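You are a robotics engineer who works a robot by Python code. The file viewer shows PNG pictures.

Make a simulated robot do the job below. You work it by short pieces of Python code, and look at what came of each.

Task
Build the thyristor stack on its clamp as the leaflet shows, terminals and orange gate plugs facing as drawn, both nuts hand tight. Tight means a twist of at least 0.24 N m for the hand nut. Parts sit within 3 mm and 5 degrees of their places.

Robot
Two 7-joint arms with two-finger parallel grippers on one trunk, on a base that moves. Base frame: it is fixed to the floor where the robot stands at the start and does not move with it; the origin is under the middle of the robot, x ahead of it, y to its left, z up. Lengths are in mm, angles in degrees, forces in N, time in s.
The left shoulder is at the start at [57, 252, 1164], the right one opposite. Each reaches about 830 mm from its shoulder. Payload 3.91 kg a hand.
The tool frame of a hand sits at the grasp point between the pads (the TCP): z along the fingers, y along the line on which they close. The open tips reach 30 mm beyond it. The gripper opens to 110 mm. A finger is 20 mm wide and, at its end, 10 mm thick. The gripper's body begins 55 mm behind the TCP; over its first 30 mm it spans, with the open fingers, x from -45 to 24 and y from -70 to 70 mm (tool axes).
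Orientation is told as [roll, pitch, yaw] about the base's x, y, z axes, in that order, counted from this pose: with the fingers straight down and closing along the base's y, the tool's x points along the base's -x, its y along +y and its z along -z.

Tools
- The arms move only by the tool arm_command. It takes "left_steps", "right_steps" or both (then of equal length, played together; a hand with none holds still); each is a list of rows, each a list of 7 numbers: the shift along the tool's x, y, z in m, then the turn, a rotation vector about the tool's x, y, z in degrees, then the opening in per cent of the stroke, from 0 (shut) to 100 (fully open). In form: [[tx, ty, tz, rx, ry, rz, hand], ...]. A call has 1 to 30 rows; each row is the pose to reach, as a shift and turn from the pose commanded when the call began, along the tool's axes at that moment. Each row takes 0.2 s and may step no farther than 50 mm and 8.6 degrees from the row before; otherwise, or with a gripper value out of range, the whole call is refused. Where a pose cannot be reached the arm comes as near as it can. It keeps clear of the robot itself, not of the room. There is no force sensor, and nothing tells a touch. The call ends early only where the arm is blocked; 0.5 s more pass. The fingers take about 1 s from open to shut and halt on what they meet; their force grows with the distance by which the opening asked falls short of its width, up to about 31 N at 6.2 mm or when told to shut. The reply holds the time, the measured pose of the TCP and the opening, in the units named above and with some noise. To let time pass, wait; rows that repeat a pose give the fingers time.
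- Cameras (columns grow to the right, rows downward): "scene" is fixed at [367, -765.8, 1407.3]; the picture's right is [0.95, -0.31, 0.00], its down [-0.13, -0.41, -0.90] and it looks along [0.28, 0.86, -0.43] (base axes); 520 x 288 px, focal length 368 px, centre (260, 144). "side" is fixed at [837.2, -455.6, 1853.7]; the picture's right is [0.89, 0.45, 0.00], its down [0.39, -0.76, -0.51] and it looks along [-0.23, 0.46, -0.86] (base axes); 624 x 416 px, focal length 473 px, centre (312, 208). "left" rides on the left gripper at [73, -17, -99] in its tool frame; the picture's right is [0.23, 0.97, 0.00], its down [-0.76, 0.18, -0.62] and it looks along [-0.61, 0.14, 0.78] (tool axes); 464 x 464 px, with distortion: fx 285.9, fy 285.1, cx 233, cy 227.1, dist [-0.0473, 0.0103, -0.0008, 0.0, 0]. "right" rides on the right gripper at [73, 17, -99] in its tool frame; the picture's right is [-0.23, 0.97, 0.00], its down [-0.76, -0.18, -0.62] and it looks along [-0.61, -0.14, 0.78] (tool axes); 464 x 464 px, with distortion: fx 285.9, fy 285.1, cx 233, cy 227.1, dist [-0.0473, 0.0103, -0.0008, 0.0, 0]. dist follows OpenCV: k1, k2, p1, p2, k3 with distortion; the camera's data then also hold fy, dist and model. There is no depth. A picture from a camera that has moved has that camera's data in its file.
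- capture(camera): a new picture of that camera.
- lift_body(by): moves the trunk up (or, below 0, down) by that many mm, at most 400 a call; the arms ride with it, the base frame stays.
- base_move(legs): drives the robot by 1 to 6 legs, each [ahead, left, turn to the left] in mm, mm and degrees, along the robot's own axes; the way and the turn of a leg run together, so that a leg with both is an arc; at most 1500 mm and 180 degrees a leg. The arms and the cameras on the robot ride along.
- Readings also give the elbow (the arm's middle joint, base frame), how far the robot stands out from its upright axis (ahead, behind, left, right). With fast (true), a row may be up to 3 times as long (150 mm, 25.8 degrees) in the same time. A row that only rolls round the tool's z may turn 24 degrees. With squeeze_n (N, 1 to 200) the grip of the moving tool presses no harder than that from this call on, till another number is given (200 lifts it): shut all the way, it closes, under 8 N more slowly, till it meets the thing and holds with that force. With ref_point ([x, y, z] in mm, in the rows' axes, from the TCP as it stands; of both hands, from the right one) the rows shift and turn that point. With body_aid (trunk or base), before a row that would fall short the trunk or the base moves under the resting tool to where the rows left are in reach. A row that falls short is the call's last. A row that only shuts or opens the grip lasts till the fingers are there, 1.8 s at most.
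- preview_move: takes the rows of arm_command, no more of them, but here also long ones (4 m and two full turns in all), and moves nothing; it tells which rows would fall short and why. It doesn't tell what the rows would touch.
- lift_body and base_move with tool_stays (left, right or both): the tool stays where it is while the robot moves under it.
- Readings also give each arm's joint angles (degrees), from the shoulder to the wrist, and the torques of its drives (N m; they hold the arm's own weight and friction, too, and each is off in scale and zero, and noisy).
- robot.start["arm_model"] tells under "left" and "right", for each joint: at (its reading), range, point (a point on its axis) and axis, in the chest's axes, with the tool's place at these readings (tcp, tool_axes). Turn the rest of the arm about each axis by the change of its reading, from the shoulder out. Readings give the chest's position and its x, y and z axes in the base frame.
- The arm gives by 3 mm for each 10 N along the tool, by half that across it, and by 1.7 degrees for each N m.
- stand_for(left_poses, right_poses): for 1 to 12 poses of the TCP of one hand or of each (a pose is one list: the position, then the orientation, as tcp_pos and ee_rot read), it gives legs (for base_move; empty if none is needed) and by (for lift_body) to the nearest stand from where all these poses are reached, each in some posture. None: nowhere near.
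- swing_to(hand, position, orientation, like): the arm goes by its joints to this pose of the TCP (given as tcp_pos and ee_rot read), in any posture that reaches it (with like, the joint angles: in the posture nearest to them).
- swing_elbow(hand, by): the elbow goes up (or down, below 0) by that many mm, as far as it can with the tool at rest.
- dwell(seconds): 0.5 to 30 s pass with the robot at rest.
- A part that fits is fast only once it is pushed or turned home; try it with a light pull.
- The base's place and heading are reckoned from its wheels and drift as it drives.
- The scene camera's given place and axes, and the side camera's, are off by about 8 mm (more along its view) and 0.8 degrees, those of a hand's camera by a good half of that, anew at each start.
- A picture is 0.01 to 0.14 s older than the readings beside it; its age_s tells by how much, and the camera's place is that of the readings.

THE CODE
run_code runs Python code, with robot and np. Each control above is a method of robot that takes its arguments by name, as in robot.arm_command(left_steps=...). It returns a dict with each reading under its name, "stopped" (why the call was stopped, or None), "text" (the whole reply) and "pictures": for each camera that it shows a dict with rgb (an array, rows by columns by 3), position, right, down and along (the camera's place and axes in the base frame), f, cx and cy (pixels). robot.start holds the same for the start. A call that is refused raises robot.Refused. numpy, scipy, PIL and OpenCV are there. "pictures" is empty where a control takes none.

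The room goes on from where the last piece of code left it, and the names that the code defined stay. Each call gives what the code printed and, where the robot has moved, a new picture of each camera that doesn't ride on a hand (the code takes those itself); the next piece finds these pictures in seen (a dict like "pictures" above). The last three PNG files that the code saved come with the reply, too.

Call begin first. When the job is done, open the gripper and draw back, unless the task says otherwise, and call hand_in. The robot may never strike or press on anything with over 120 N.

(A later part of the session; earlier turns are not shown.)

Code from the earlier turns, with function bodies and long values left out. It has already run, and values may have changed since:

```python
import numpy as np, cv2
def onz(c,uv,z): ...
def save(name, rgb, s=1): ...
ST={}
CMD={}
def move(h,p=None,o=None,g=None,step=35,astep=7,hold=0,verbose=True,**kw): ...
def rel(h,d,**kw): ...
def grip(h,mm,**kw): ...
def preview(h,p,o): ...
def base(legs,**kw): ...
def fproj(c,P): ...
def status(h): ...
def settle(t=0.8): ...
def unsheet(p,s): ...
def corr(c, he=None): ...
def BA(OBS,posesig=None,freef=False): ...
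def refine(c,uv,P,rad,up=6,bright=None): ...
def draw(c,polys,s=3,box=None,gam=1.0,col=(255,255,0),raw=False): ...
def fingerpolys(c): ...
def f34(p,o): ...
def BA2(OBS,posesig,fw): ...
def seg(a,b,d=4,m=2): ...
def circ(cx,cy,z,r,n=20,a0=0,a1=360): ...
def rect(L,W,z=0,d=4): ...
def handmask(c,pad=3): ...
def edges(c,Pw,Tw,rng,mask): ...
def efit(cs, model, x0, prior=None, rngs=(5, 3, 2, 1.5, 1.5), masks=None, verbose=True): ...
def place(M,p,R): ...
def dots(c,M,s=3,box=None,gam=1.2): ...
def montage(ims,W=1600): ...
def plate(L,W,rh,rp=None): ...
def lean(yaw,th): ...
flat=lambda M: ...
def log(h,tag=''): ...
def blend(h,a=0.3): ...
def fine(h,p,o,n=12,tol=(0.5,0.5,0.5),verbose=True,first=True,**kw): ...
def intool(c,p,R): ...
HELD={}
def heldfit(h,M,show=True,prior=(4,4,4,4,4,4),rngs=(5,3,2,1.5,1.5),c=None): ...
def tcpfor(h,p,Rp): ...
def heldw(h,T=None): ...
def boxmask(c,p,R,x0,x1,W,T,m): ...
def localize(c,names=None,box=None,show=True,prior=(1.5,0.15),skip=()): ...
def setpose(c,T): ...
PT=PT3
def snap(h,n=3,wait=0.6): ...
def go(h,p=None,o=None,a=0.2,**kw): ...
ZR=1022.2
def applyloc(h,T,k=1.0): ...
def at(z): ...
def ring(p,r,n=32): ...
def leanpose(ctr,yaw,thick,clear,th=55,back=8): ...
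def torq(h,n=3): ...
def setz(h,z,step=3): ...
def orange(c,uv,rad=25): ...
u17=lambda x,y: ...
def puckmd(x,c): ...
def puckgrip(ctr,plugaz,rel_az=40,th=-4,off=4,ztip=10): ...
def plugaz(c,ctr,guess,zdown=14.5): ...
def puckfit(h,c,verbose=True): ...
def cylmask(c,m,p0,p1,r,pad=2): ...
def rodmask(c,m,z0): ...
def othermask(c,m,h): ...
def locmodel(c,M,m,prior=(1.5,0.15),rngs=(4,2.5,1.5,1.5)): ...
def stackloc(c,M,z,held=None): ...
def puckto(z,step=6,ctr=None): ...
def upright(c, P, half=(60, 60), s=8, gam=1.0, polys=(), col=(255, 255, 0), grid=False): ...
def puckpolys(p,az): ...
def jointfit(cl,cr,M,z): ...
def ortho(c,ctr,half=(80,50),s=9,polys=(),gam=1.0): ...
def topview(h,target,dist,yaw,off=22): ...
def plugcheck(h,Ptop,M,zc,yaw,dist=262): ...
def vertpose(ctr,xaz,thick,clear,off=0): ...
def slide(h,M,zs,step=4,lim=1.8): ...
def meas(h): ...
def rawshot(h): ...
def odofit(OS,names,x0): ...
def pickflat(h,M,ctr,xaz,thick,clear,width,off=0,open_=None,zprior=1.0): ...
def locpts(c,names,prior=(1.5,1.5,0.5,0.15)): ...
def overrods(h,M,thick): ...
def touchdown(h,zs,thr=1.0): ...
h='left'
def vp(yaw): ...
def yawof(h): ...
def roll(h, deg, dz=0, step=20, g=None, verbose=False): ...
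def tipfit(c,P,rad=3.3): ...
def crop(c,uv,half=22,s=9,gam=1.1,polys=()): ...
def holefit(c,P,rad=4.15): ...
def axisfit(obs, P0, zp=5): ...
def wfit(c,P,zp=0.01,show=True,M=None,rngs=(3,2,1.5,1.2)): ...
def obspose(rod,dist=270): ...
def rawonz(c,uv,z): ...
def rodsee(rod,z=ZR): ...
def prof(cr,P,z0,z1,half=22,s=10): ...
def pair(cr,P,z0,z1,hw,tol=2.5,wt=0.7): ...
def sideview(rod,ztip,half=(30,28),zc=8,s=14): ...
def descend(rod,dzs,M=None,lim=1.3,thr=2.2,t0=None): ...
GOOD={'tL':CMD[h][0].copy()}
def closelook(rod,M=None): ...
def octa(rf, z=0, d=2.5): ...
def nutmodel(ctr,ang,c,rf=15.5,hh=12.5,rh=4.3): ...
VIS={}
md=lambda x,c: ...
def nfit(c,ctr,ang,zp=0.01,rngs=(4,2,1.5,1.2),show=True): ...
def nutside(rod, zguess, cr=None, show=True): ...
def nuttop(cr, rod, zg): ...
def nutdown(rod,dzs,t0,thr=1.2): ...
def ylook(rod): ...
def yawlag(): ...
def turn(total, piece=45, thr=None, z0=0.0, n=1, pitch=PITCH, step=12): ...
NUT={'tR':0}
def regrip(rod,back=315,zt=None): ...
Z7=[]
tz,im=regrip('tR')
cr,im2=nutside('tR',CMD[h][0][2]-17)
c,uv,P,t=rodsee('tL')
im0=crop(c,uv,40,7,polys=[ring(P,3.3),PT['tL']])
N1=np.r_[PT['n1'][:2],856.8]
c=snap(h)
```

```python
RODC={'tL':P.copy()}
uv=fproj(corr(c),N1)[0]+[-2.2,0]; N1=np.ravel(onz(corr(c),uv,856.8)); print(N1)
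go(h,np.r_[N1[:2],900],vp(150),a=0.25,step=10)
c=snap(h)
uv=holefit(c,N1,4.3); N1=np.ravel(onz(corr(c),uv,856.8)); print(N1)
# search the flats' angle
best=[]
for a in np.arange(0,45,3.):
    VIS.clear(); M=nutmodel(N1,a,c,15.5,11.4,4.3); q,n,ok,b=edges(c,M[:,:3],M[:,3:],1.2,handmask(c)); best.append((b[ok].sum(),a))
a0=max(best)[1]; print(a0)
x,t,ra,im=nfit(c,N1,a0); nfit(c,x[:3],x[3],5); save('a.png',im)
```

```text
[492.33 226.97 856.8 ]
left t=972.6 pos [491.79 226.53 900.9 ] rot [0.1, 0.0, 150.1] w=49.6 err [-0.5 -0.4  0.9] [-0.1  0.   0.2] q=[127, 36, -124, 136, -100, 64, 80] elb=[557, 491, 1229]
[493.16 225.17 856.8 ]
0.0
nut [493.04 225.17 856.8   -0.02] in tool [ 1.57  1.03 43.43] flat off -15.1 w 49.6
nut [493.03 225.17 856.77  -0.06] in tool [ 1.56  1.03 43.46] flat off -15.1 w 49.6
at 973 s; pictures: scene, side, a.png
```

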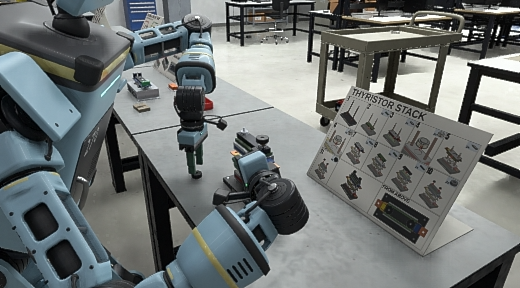

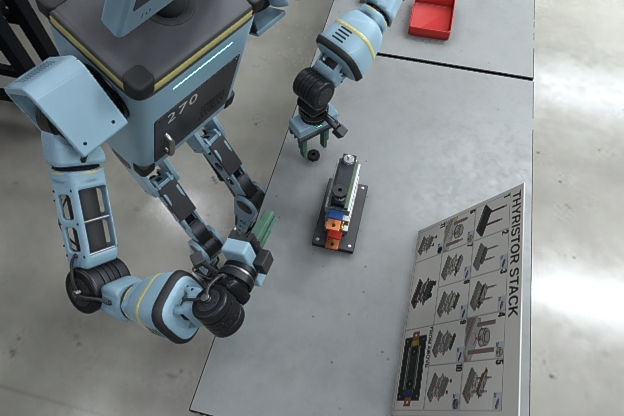

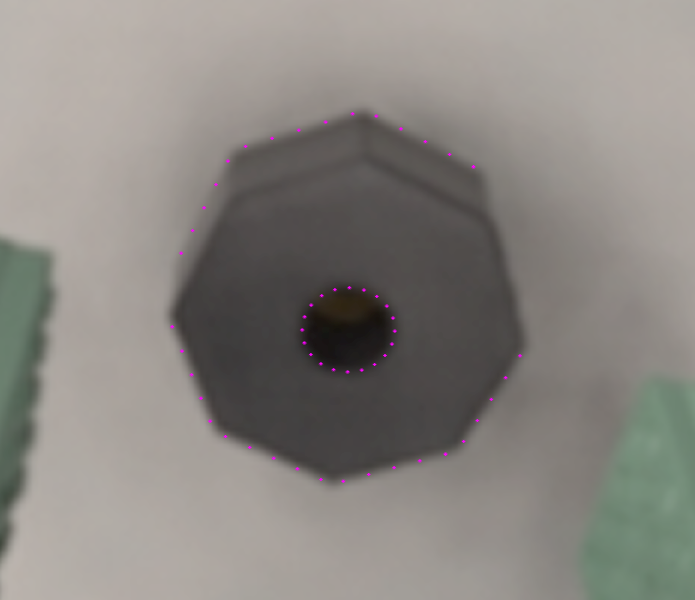

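```python
roll(h,180-(yawof(h)%360)); print(status(h))
move(h,np.r_[x[:2],884],vp(180),step=4)
c=snap(h); x,t,ra,im=nfit(c,x[:3],x[3]); nfit(c,x[:3],x[3],5)
move(h,np.r_[CMD[h][0][:2]+0.7*(x[:2]-CMD[h][0][:2]),873.8],vp(180+0.7*ra),step=3)
c=snap(h); x,t,ra,im2=nfit(c,x[:3],x[3]); nfit(c,x[:3],x[3],5)
save('a.png',montage([im,im2]))
```

```text
left t=974.1 pos [491.89 226.33 901.3 ] rot [0.1, -0.1, 179.9] w=49.6 err [-0.3 -0.5  1.1] [-0.1  0.1  0. ] q=[126, 37, -122, 137, -100, 66, 110] elb=[554, 497, 1219]
left t=975.3 pos [493.09 225.13 883.9 ] rot [0.0, -0.2, 179.8] w=49.6 err [ 0.1 -0.  -0.1] [ 0.   0.2 -0.1] q=[124, 36, -122, 135, -103, 66, 110] elb=[563, 494, 1210]
nut [493.33 225.88 856.8    0.56] in tool [ 0.29 -0.71 27.2 ] flat off 0.6 w 49.6
nut [493.2  225.84 856.55   0.58] in tool [ 0.16 -0.67 27.45] flat off 0.6 w 49.6
left t=977.2 pos [492.89 226.33 873.2 ] rot [0.1, 0.0, -179.8] w=49.6 err [-0.3  0.7 -0.6] [-0.1 -0.  -0.1] q=[122, 36, -123, 135, -105, 65, 111] elb=[562, 491, 1202]
nut [494.22 225.35 856.8    0.64] in tool [ 0.97  0.33 17.  ] flat off 0.3 w 49.6
nut [494.2  225.34 856.76   0.61] in tool [ 0.96  0.33 17.04] flat off 0.2 w 49.6
at 978 s; pictures: scene, side, a.png
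```

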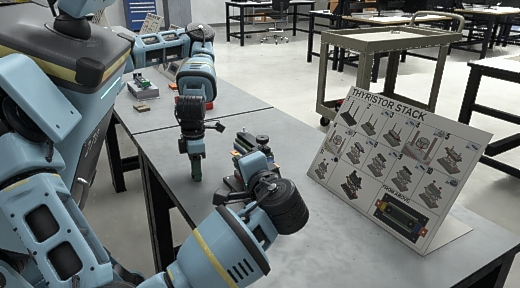

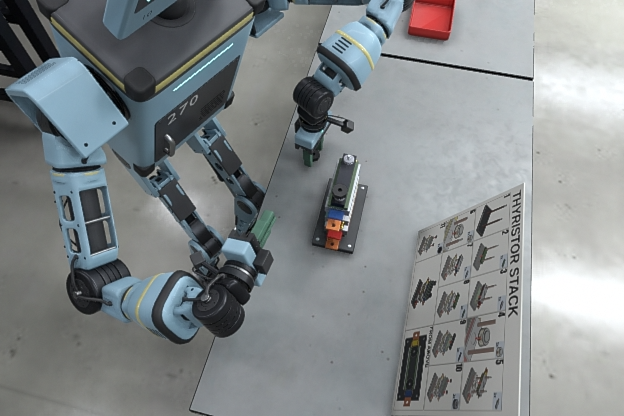

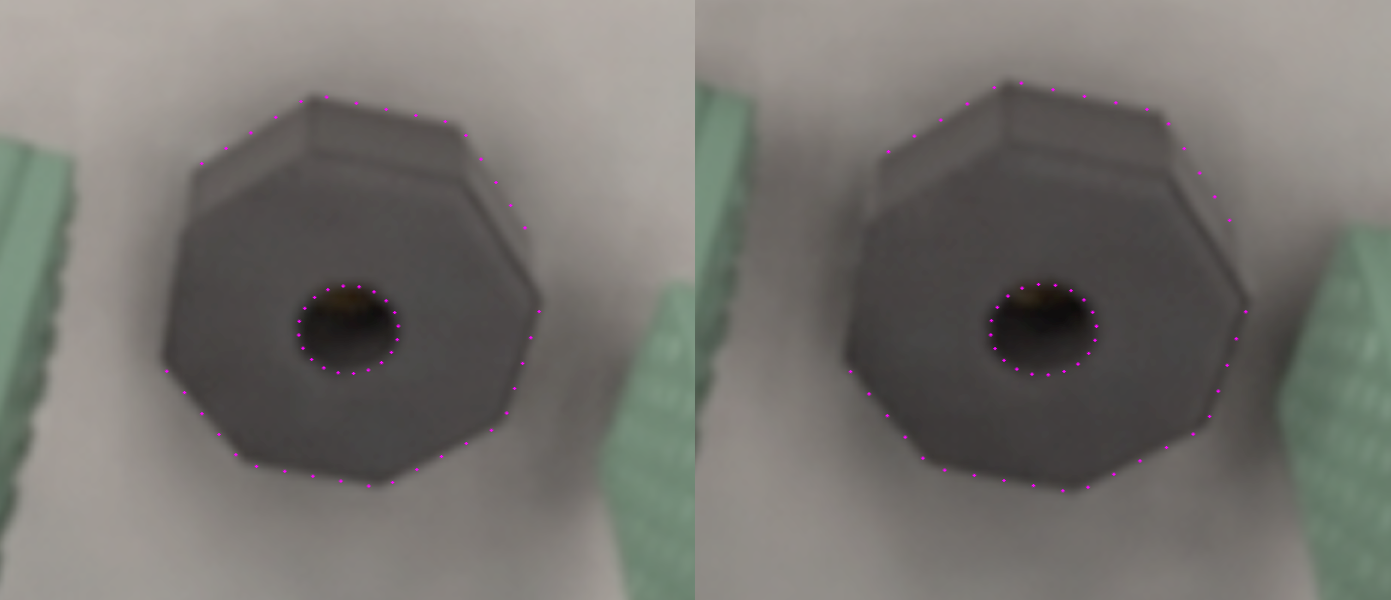

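```python
move(h,CMD[h][0]+0.4*CMD[h][1][:,0]+0.3*CMD[h][1][:,1],CMD[h][1],verbose=False)
grip(h,35); grip(h,0)
c=snap(h); x,t,ra,im=nfit(c,x[:3],x[3])
rel(h,[0,0,15],step=3)
c=snap(h); x,t,ra,im2=nfit(c,x[:3]+[0,0,15],x[3]); HELD[h]=(t,CMD[h][1].T)
save('a.png',montage([im,im2]))
go(h,CMD[h][0]*[1,1,0]+[0,0,1100],CMD[h][1],a=0.2,step=20)
go(h,np.r_[RODC['tL'][:2],1100],vp(170),a=0.2,step=25)
p,R=obspose('tL',290); p=p+[3,1,0]; print(p); preview('right',p+[0,-70,10],R); preview('right',p,R)
```

```text
left t=978.8 pos [492.79 226.43 873.2 ] rot [0.1, 0.0, -179.8] w=34.7 err [-0.9  1.1 -0.6] [-0.1 -0.  -0.1] q=[122, 36, -123, 135, -105, 65, 111] elb=[562, 491, 1202]
left t=979.6 pos [492.79 226.43 873.2 ] rot [0.0, 0.0, -179.8] w=30.5 err [-0.9  1.1 -0.6] [-0.  -0.  -0.1] q=[122, 36, -123, 135, -105, 65, 111] elb=[562, 491, 1202]
nut [494.61 225.68 856.8    0.41] in tool [ 0.97 -0.31 17.  ] flat off 0.0 w 30.5
left t=981.6 pos [492.79 225.13 889.3 ] rot [0.1, 0.0, -179.8] w=30.5 err [-0.8 -0.2  0.5] [-0.1 -0.  -0.1] q=[124, 36, -123, 135, -103, 65, 110] elb=[561, 494, 1212]
nut [494.59 225.67 871.8    0.52] in tool [ 0.95 -0.3  17.  ] flat off 0.1 w 30.5
left t=984.8 pos [ 493.19  224.83 1102.1 ] rot [0.0, 0.0, -179.8] w=30.5 err [-0.4 -0.5  2.1] [-0.  -0.  -0.1] q=[146, 42, -102, 134, -64, 82, 98] elb=[509, 529, 1318]
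left t=986.6 pos [ 621.95  145.19 1099.9 ] rot [-0.2, 0.1, 170.1] w=30.5 err [-1.4  0.3 -0.1] [ 0.2 -0.1  0.2] q=[140, 27, -103, 102, -67, 85, 72] elb=[550, 442, 1306]
[ 637.53  -33.76 1040.85]
every row is in reach
every row is in reach
at 987 s; pictures: scene, side, a.png
```

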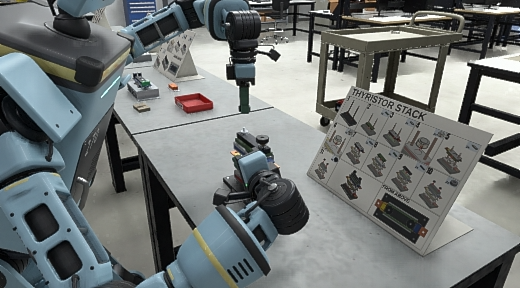

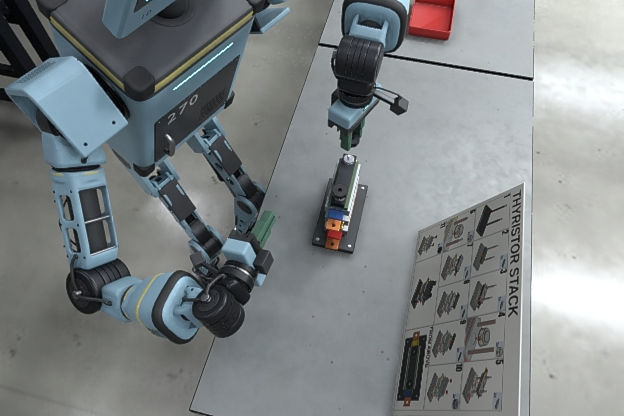

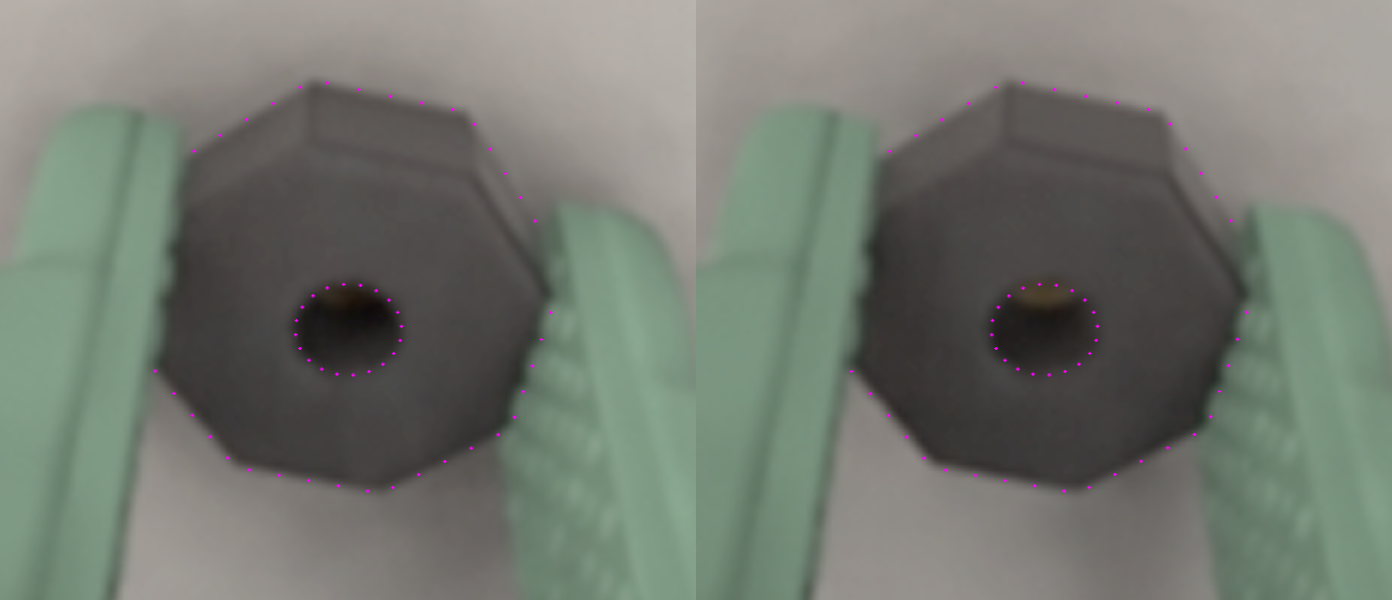

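```python
go('right',p+[0,-70,10],R,a=0.3,step=20); go('right',p,R,a=0.3,step=12)
c=snap(h); uv=tipfit(c,RODC['tL']); P=np.ravel(onz(corr(c),uv,ZR)); t=CMD[h][1].T@(P-CMD[h][0]); print('rod',P,'tool',t)
x,tn,ra,im=nfit(c,heldw(h,CMD[h])[0],yawof(h))
save('a.png',montage([crop(c,uv,40,7,polys=[ring(P,3.3)]),im]))
cr=snap('right',n=4,wait=0)
print(pair(cr,PT['tL'],1013,1019,3.7,tol=6,wt=0.4),pair(cr,PT['tL'],x[2]-9,x[2]-3,16,tol=6,wt=1))
save('b.png',upright(cr,PT['tL']+[0,0,25],(45,48),10,1.2,[PT['tL']]))
```

```text
right t=988.0 pos [ 635.74 -104.39 1051.2 ] rot [84.5, -13.5, 7.6] w=3.4 err [-1.8 -0.6  0.3] [-0.   0.2  0.3] q=[68, 26, -24, 77, -57, 94, -172] elb=[360, -301, 978]
right t=989.6 pos [ 638.2   -32.88 1041.3 ] rot [84.3, -13.5, 7.5] w=3.4 err [0.7 0.9 0.4] [-0.2  0.2  0.2] q=[67, 21, -27, 81, -61, 86, -170] elb=[367, -267, 963]
rod [ 622.25  144.09 1022.2 ] tool [-0.71  1.06 77.78]
nut [ 624.24  145.13 1082.98 -190.  ] in tool [ 1.09 -0.36 17.  ] flat off -0.0 w 30.5
[  4.9    3.3   36.55 111.05] [  1.65  15.75 139.67  98.77]
at 990 s; pictures: scene, side, a.png, b.png
```

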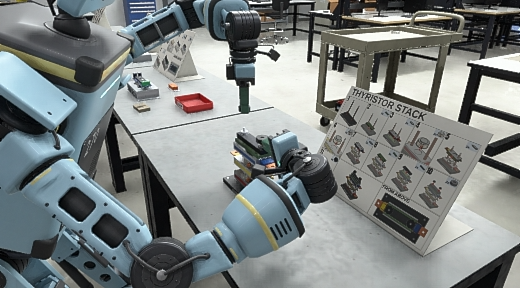

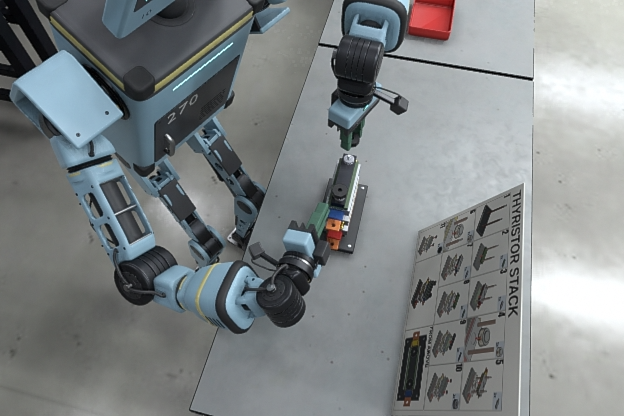

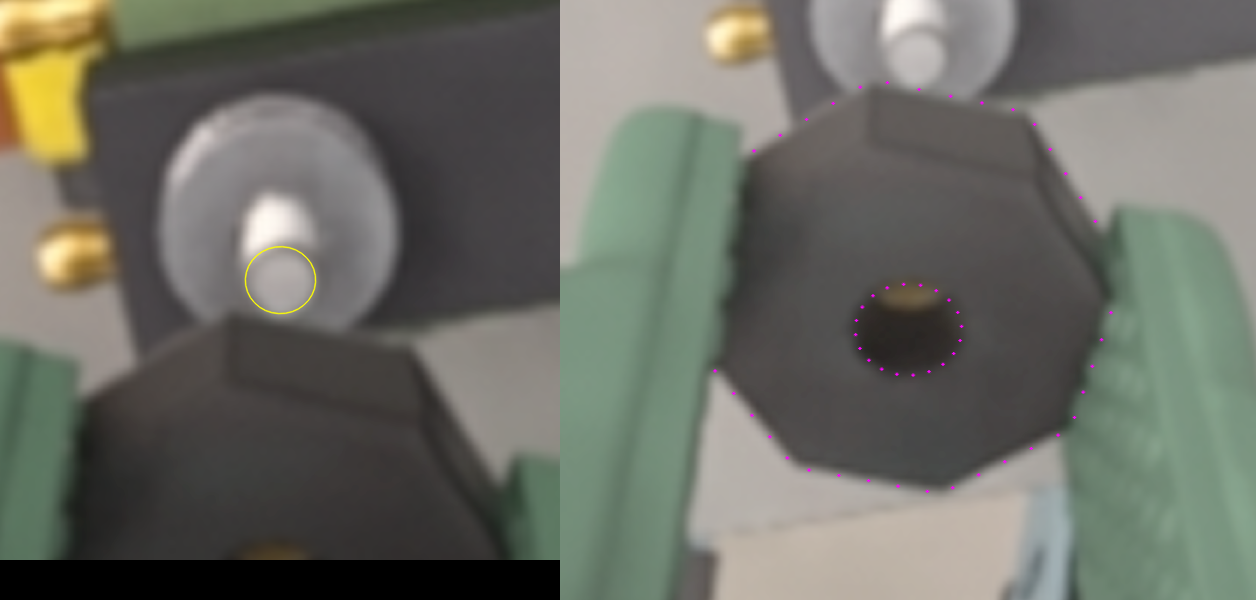

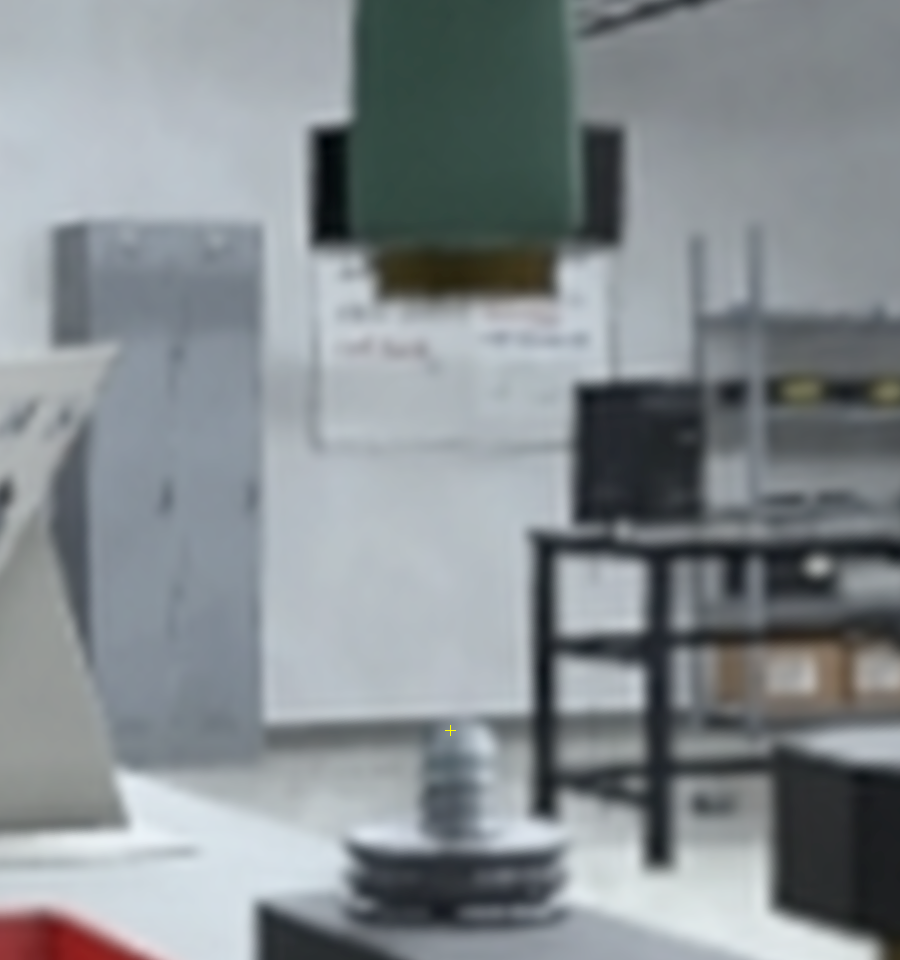

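```python
HELD[h]=(np.array([1.0,-0.33,17.0]),HELD[h][1])
move(h,CMD[h][0]-0.9*CMD[h][1][:,0]+1.2*CMD[h][1][:,1]+[0,0,1062-CMD[h][0][2]],CMD[h][1],step=6)
settle(0.5); cr,im=nutside('tL',CMD[h][0][2]-17.5); print(nuttop(cr,'tL',CMD[h][0][2]-17)); save('b.png',montage([im,ylook('tL')]))
```

```text
left t=992.1 pos [ 622.45  144.89 1061.5 ] rot [-0.2, 0.2, 170.1] w=30.5 err [ 0.5  1.  -0.5] [ 0.1 -0.2  0.2] q=[136, 27, -105, 104, -71, 81, 74] elb=[556, 445, 1286]
observer: octagon [ 1.3  15.7  95.32 55.11] boss [ 1.3   9.4  43.66 28.52] rod [ 0.1   3.3  47.4  37.27]
(np.float64(1043.55), np.float64(1031.45))
at 993 s; pictures: scene, side, b.png
```

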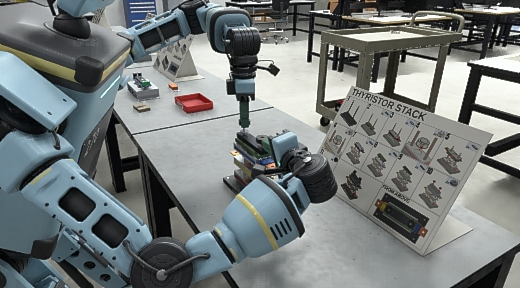

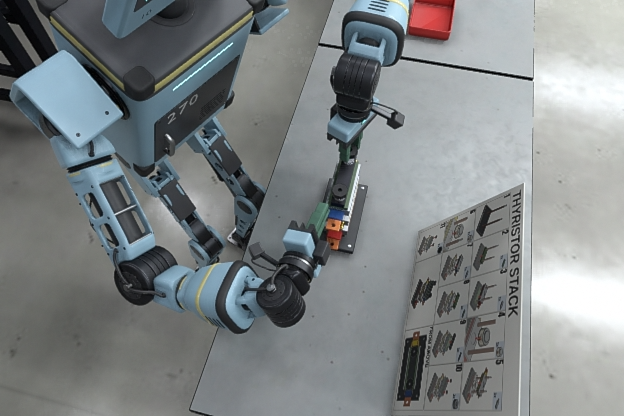

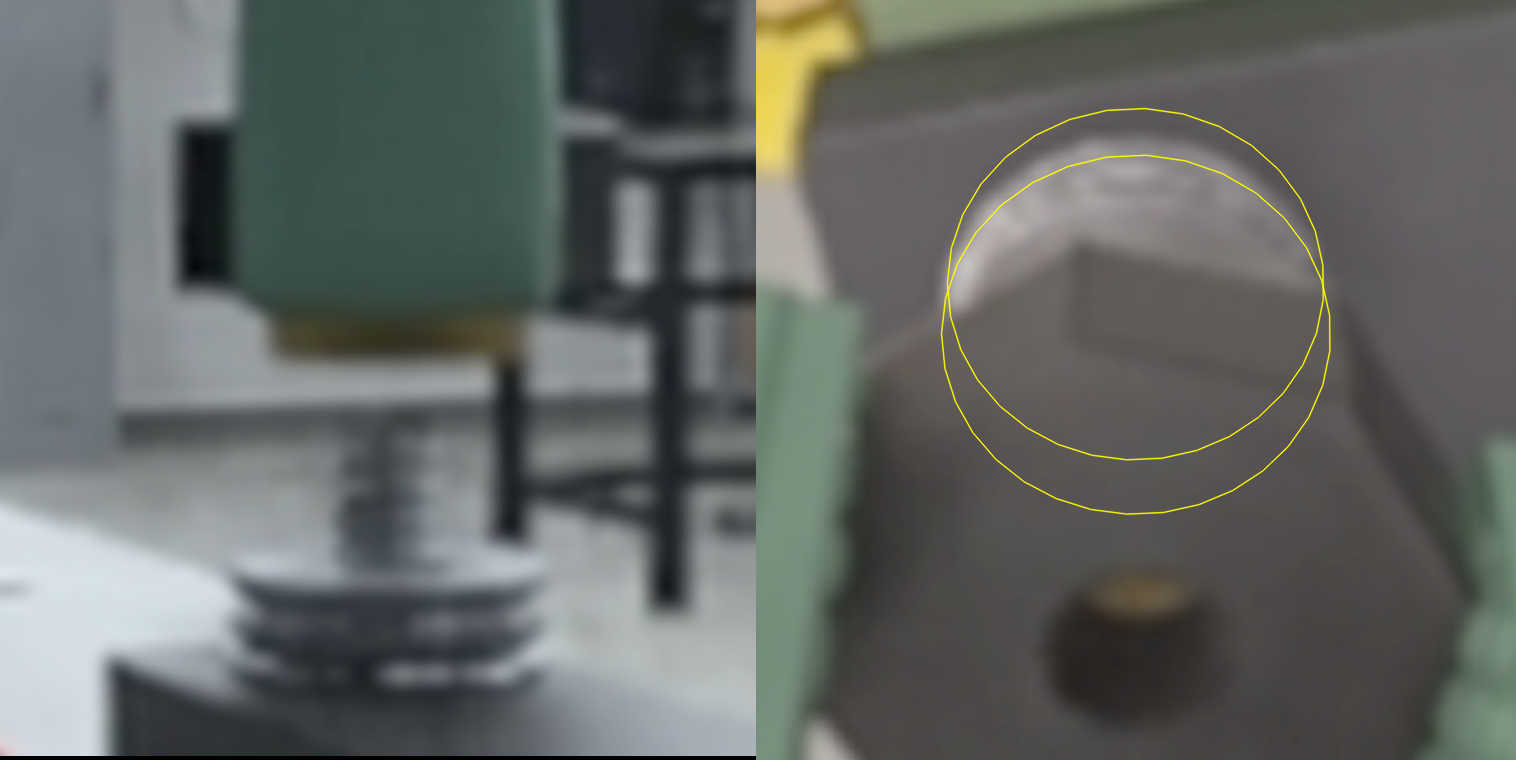

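```python
move(h,CMD[h][0]-0.65*CMD[h][1][:,0]+0.1*CMD[h][1][:,1]+[0,0,-2.2],CMD[h][1],step=6)
t0=torq(h,4); cr,im=nutside('tL',CMD[h][0][2]-18); print(nuttop(cr,'tL',CMD[h][0][2]-17)); save('b.png',montage([im,ylook('tL')]))
```

```text
left t=993.1 pos [ 621.66  143.59 1060.2 ] rot [-0.2, 0.2, 170.2] w=30.5 err [ 0.3 -0.4  0.4] [ 0.1 -0.2  0.3] q=[136, 27, -105, 104, -71, 81, 74] elb=[559, 440, 1286]
observer: octagon [  1.25  15.75 105.48  88.26] boss [ 1.45  9.55 71.71 54.31] rod [ 0.1   3.3  56.01 40.81]
(np.float64(1041.75), np.float64(1029.6))
at 995 s; pictures: scene, side, b.png
```

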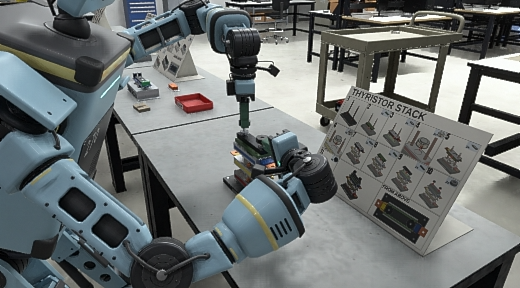

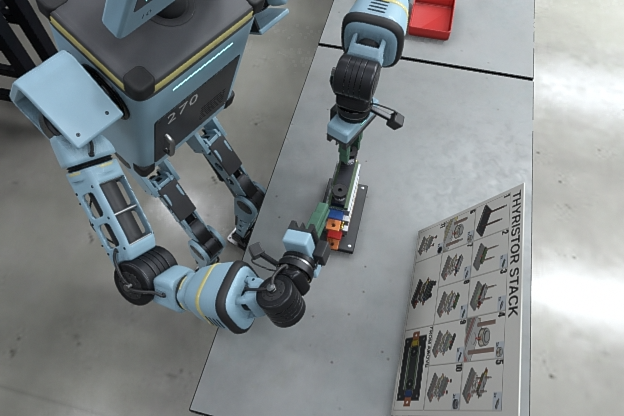

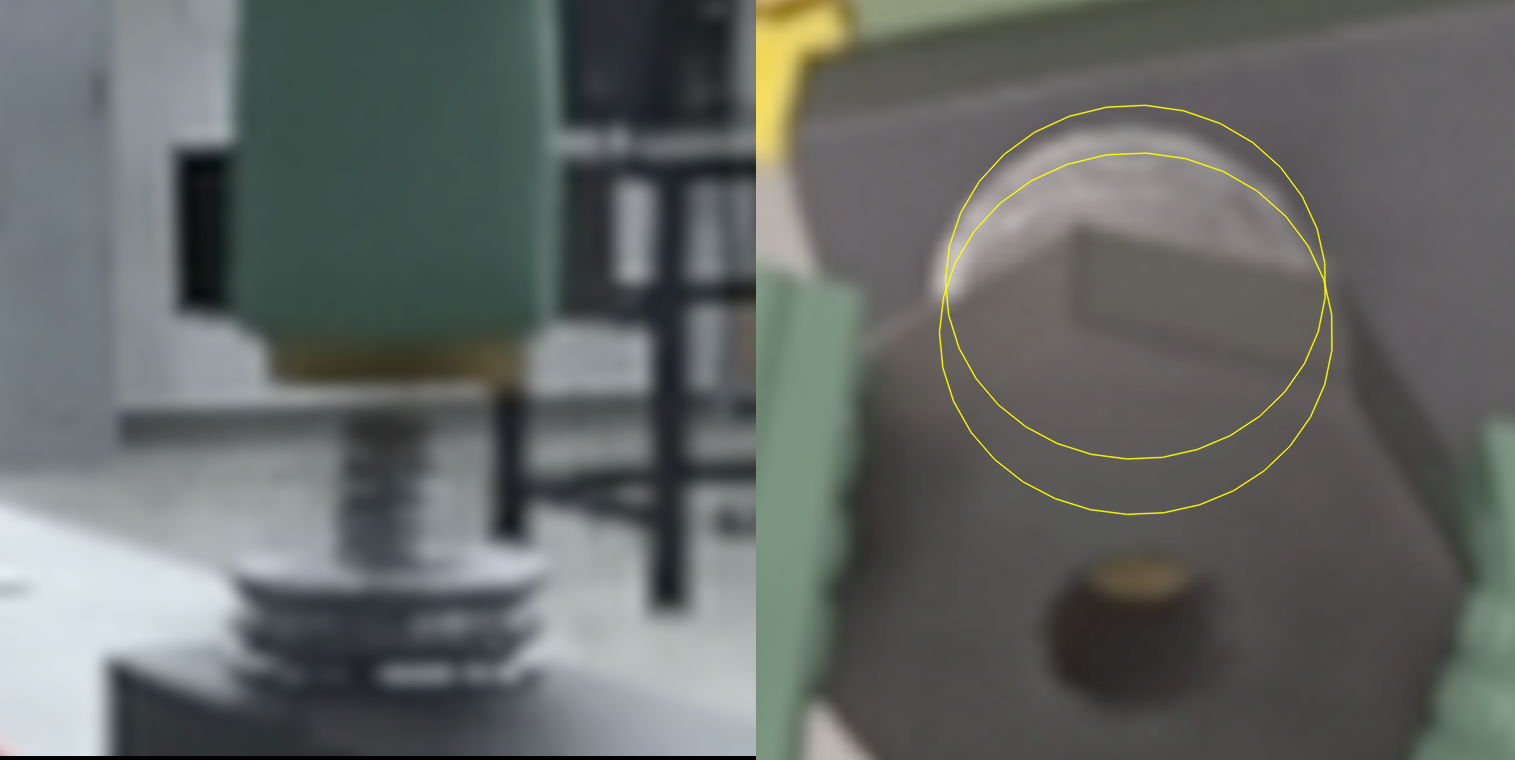

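```python
move(h,CMD[h][0]-0.6*CMD[h][1][:,0]-0.25*CMD[h][1][:,1]+[0,0,-1],CMD[h][1],step=6)
t0=torq(h,4); cr,im=nutside('tL',CMD[h][0][2]-18); print(nuttop(cr,'tL',CMD[h][0][2]-17)); save('b.png',montage([im,ylook('tL')]))
nutdown('tL',[1.2,1.2,1.2,1.5,1.5,1.2],t0,thr=1.2)
```

```text
left t=995.6 pos [ 620.85  145.08 1058.2 ] rot [-0.2, 0.2, 170.2] w=30.5 err [ 0.1  0.8 -0.6] [ 0.1 -0.2  0.3] q=[136, 27, -105, 104, -71, 81, 74] elb=[558, 442, 1287]
observer: octagon [ 2.05 17.25 82.94 82.89] boss [ 0.95  9.55 51.92 65.31] rod [ 0.1   3.3  59.9  43.86]
(np.float64(1040.55), np.float64(1028.25))
nut [ 621.91  144.4  1040.6  -190.91] in tool [ 1.08 -0.29 17.  ] flat off -1.0 w 30.5
observer: octagon [ 2.05 17.25 83.72 83.65] boss [ 0.95  9.55 35.02 55.96] rod [ 0.1   3.3  69.2  41.23]
   z 1057.6 top (np.float64(1039.0), np.float64(1027.3)) dtorque [-0.    0.23 -0.11  0.1   0.03  0.01 -0.02]
nut [ 621.89  144.54 1039.4  -192.01] in tool [ 1.03 -0.42 17.  ] flat off -2.1 w 30.5
observer: octagon [  2.05  17.25 127.54  89.28] boss [ 0.95  9.55 86.57 74.55] rod [ 0.3   3.3  85.58 61.22]
   z 1056.4 top (np.float64(1039.5), np.float64(1027.3)) dtorque [-0.04 -0.01 -0.04  0.27  0.01 -0.02  0.  ]
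nut [ 621.89  144.51 1038.2  -189.8 ] in tool [ 1.04 -0.38 17.  ] flat off 0.2 w 30.5
observer: octagon [ 2.05 17.25 86.72 53.63] boss [ 1.15  9.55 22.44 35.25] rod [ 0.25  3.3  74.81 49.4 ]
   z 1055.2 top (np.float64(1037.8), np.float64(1025.7)) dtorque [ 0.07 -0.21  0.14  0.28  0.01 -0.01 -0.03]
nut [ 621.88  144.45 1036.7  -190.41] in tool [ 1.03 -0.33 17.  ] flat off -0.5 w 30.5
observer: octagon [ 2.05 17.25 83.82 50.84] boss [ 1.35  9.55 11.28 30.74] rod [ 0.3   3.3  69.03 48.98]
   z 1053.7 top (np.float64(1036.8), np.float64(1024.5)) dtorque [ 0.09 -0.18  0.    0.05  0.03 -0.02 -0.02]
nut [ 621.89  144.77 1035.2  -189.05] in tool [ 0.99 -0.64 17.  ] flat off 0.9 w 30.5
observer: octagon [ 2.05 17.25 86.48 56.54] boss [ 1.05  9.55 45.07 39.46] rod [ 0.4   3.4  62.82 47.95]
   z 1052.2 top (np.float64(1034.25), np.float64(1020.1)) dtorque [ 0.03 -0.24 -0.22  0.38  0.01 -0.01 -0.02]
nut [ 621.92  144.4  1034.   -190.29] in tool [ 1.08 -0.28 17.  ] flat off -0.3 w 30.5
observer: octagon [ 2.15 17.25 81.99 66.06] boss [ 1.15  9.55 40.78 34.55] rod [ 0.4   3.4  35.85 32.04]
   z 1051.0 top (np.float64(1033.15), np.float64(1020.7)) dtorque [ 0.2   0.23  0.02  0.39  0.02 -0.   -0.01]
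at 1009 s; pictures: scene, side, b.png, a.png
```

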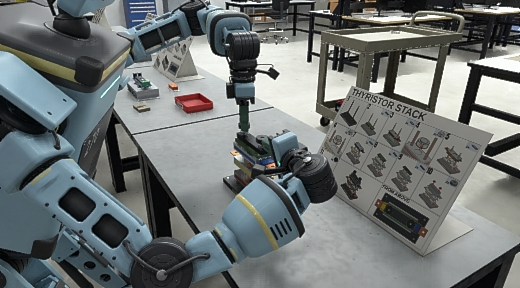

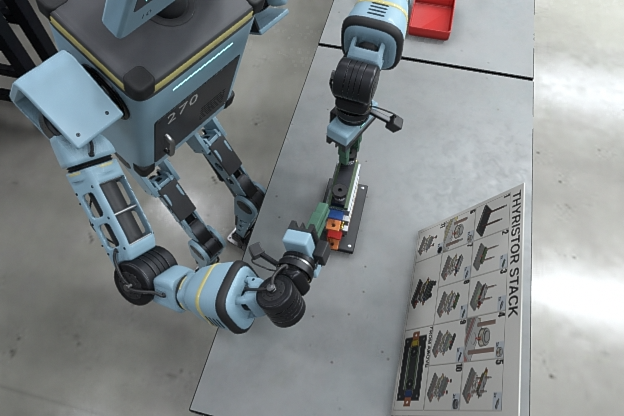

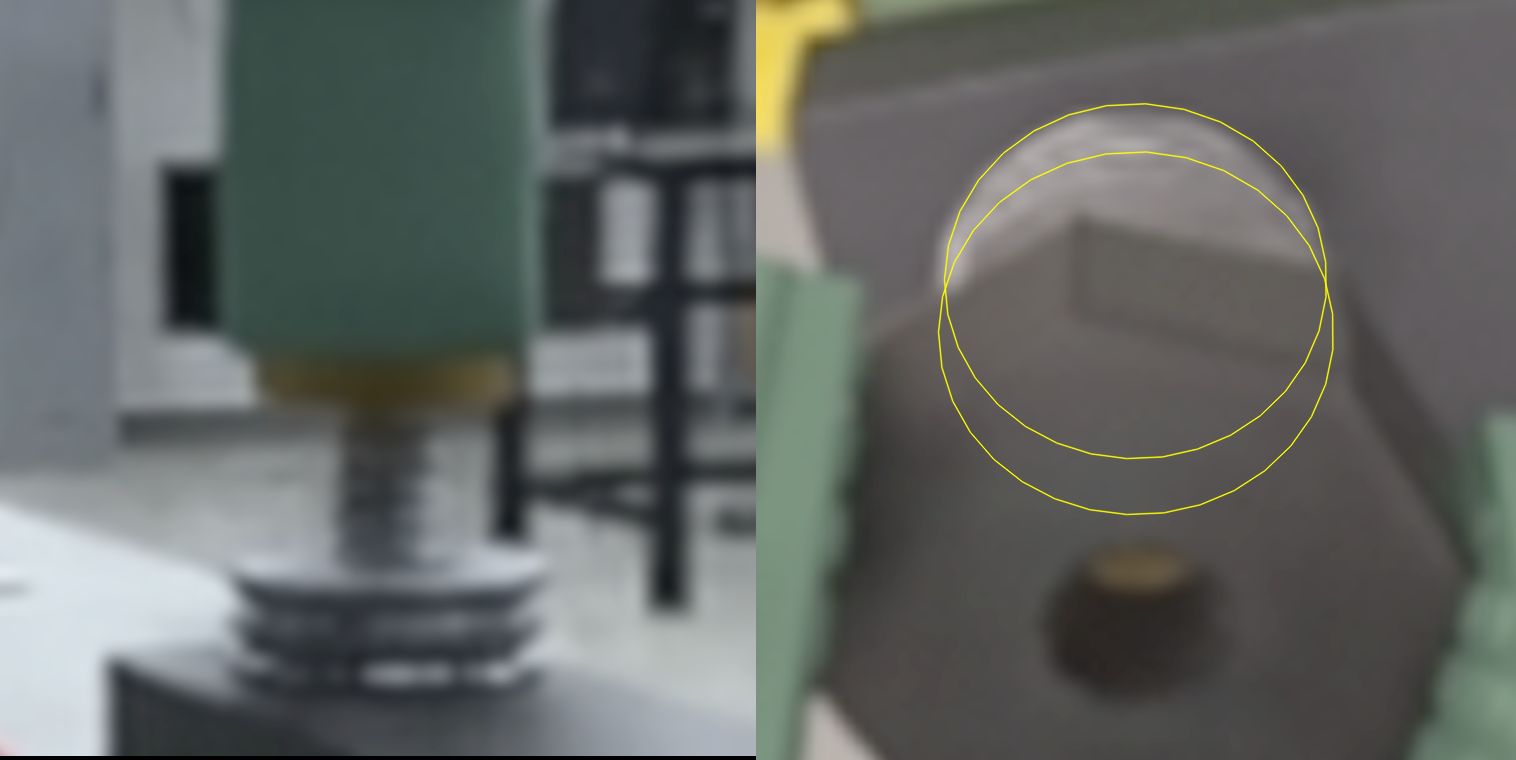

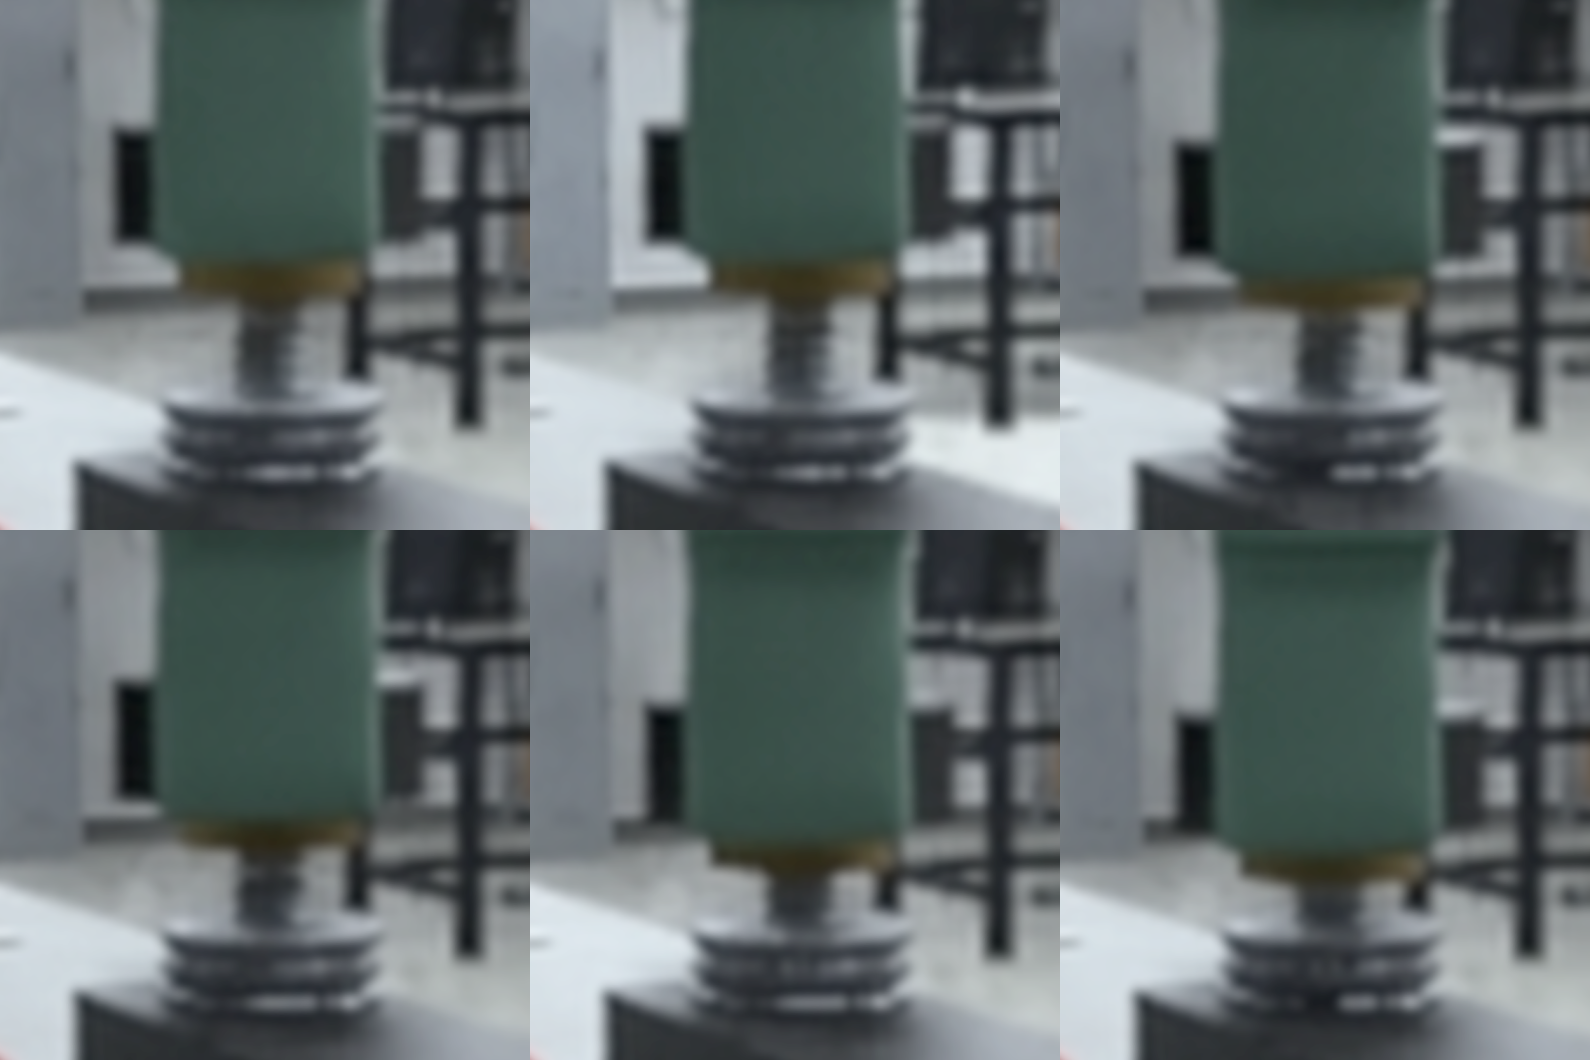

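```python
t0=torq(h,4)
nutdown('tL',[0.8,0.8,0.8,0.8],t0,thr=1.0)
```

```text
nut [ 621.95  144.44 1033.2  -190.19] in tool [ 1.1  -0.33 17.  ] flat off -0.2 w 30.5
observer: octagon [ 2.15 17.25 82.57 67.78] boss [ 1.3   9.55 28.04 25.15] rod [ 0.2   3.4  22.46 20.94]
   z 1050.2 top (np.float64(1032.2), np.float64(1019.95)) dtorque [-0.04  0.45 -0.15  0.03 -0.01  0.03 -0.01]
nut [ 621.95  144.56 1032.4  -188.88] in tool [ 1.08 -0.45 17.  ] flat off 1.1 w 30.5
observer: octagon [  2.2   17.2  136.35 103.26] boss [ 1.25  9.55 67.29 21.68] rod [ 0.5   3.5  27.   23.87]
   z 1049.4 top (np.float64(1032.3), np.float64(1020.1)) dtorque [-1.41 -0.29 -0.89  0.61  0.04 -0.04  0.01]
HALT
at 1015 s; pictures: scene, side, a.png
```

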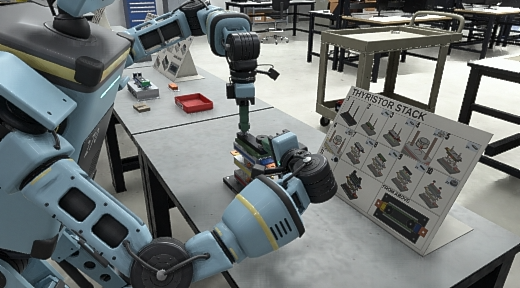

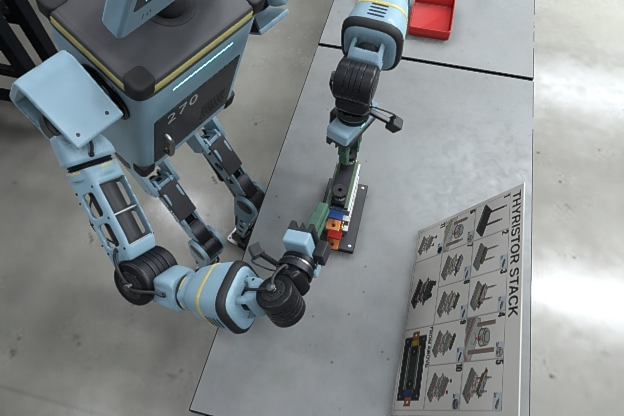

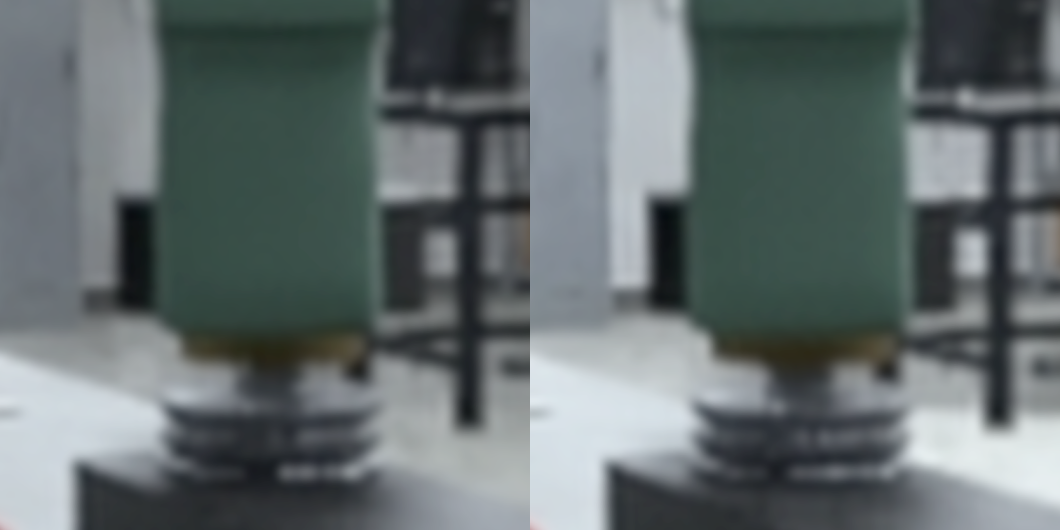

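```python
move(h,CMD[h][0]-[0,0,0.3],CMD[h][1],verbose=False)
print(t0)
NUT['tL']=turn(230,piece=46,thr=0.15,z0=0.07)
ta=torq(h,3); cr0=snap('right',n=4,wait=0)
move(h,CMD[h][0]+[0,0,3.2],CMD[h][1],step=1); tb=torq(h,3); cr1=snap('right',n=4,wait=0)
move(h,CMD[h][0]-[0,0,2.4],CMD[h][1],step=1); tc=torq(h,3)
print(ta-t0,tb-t0,tc-t0)
save('a.png',montage([upright(k,PT['tL']+[0,0,0],(27,22),14,1.3) for k in (cr0,cr1)]))
```

```text
[23.6  -0.81  6.45 -2.69 -0.13 -0.04  0.08]
  turned    46 q7    28.7 lag  -0.0 w 30.5 z 1048.9 torques [21.57 -1.84  5.48 -1.47 -0.01 -0.15  0.09]
  turned    92 q7   -16.7 lag  -0.0 w 30.5 z 1048.8 torques [21.7  -2.03  5.83 -0.18  0.53  0.07  0.  ]
  turned   138 q7   -62.2 lag  -0.0 w 30.5 z 1048.6 torques [21.39 -2.85  6.08  0.66  0.62 -0.42  0.07]
  turned   184 q7  -108.0 lag  -0.1 w 30.5 z 1048.5 torques [21.36 -1.67  5.6   0.22  0.49  0.1   0.07]
  turned   230 q7  -153.7 lag  -0.2 w 30.5 z 1048.3 torques [20.82 -1.35  5.13  0.76  0.46  0.    0.04]
left t=1026.5 pos [ 622.26  143.69 1049.1 ] rot [-0.1, 0.0, -60.4] w=30.5 err [ 1.5 -0.6 -2.4] [-0.   0.  -0.3] q=[123, 28, -90, 104, -80, 92, -154] elb=[575, 446, 1222]
left t=1028.7 pos [ 622.26  143.69 1049.1 ] rot [-0.1, 0.0, -60.4] w=30.5 err [ 1.5 -0.6  0. ] [-0.   0.  -0.3] q=[123, 28, -90, 104, -81, 92, -154] elb=[572, 448, 1221]
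[-2.74 -0.61 -1.36  3.5   0.54 -0.05 -0.  ] [ 0.3  -0.5   0.42  2.73  0.6   0.17 -0.04] [-2.12  0.5  -0.98  2.6   0.49  0.54 -0.02]
at 1030 s; pictures: scene, side, a.png
```

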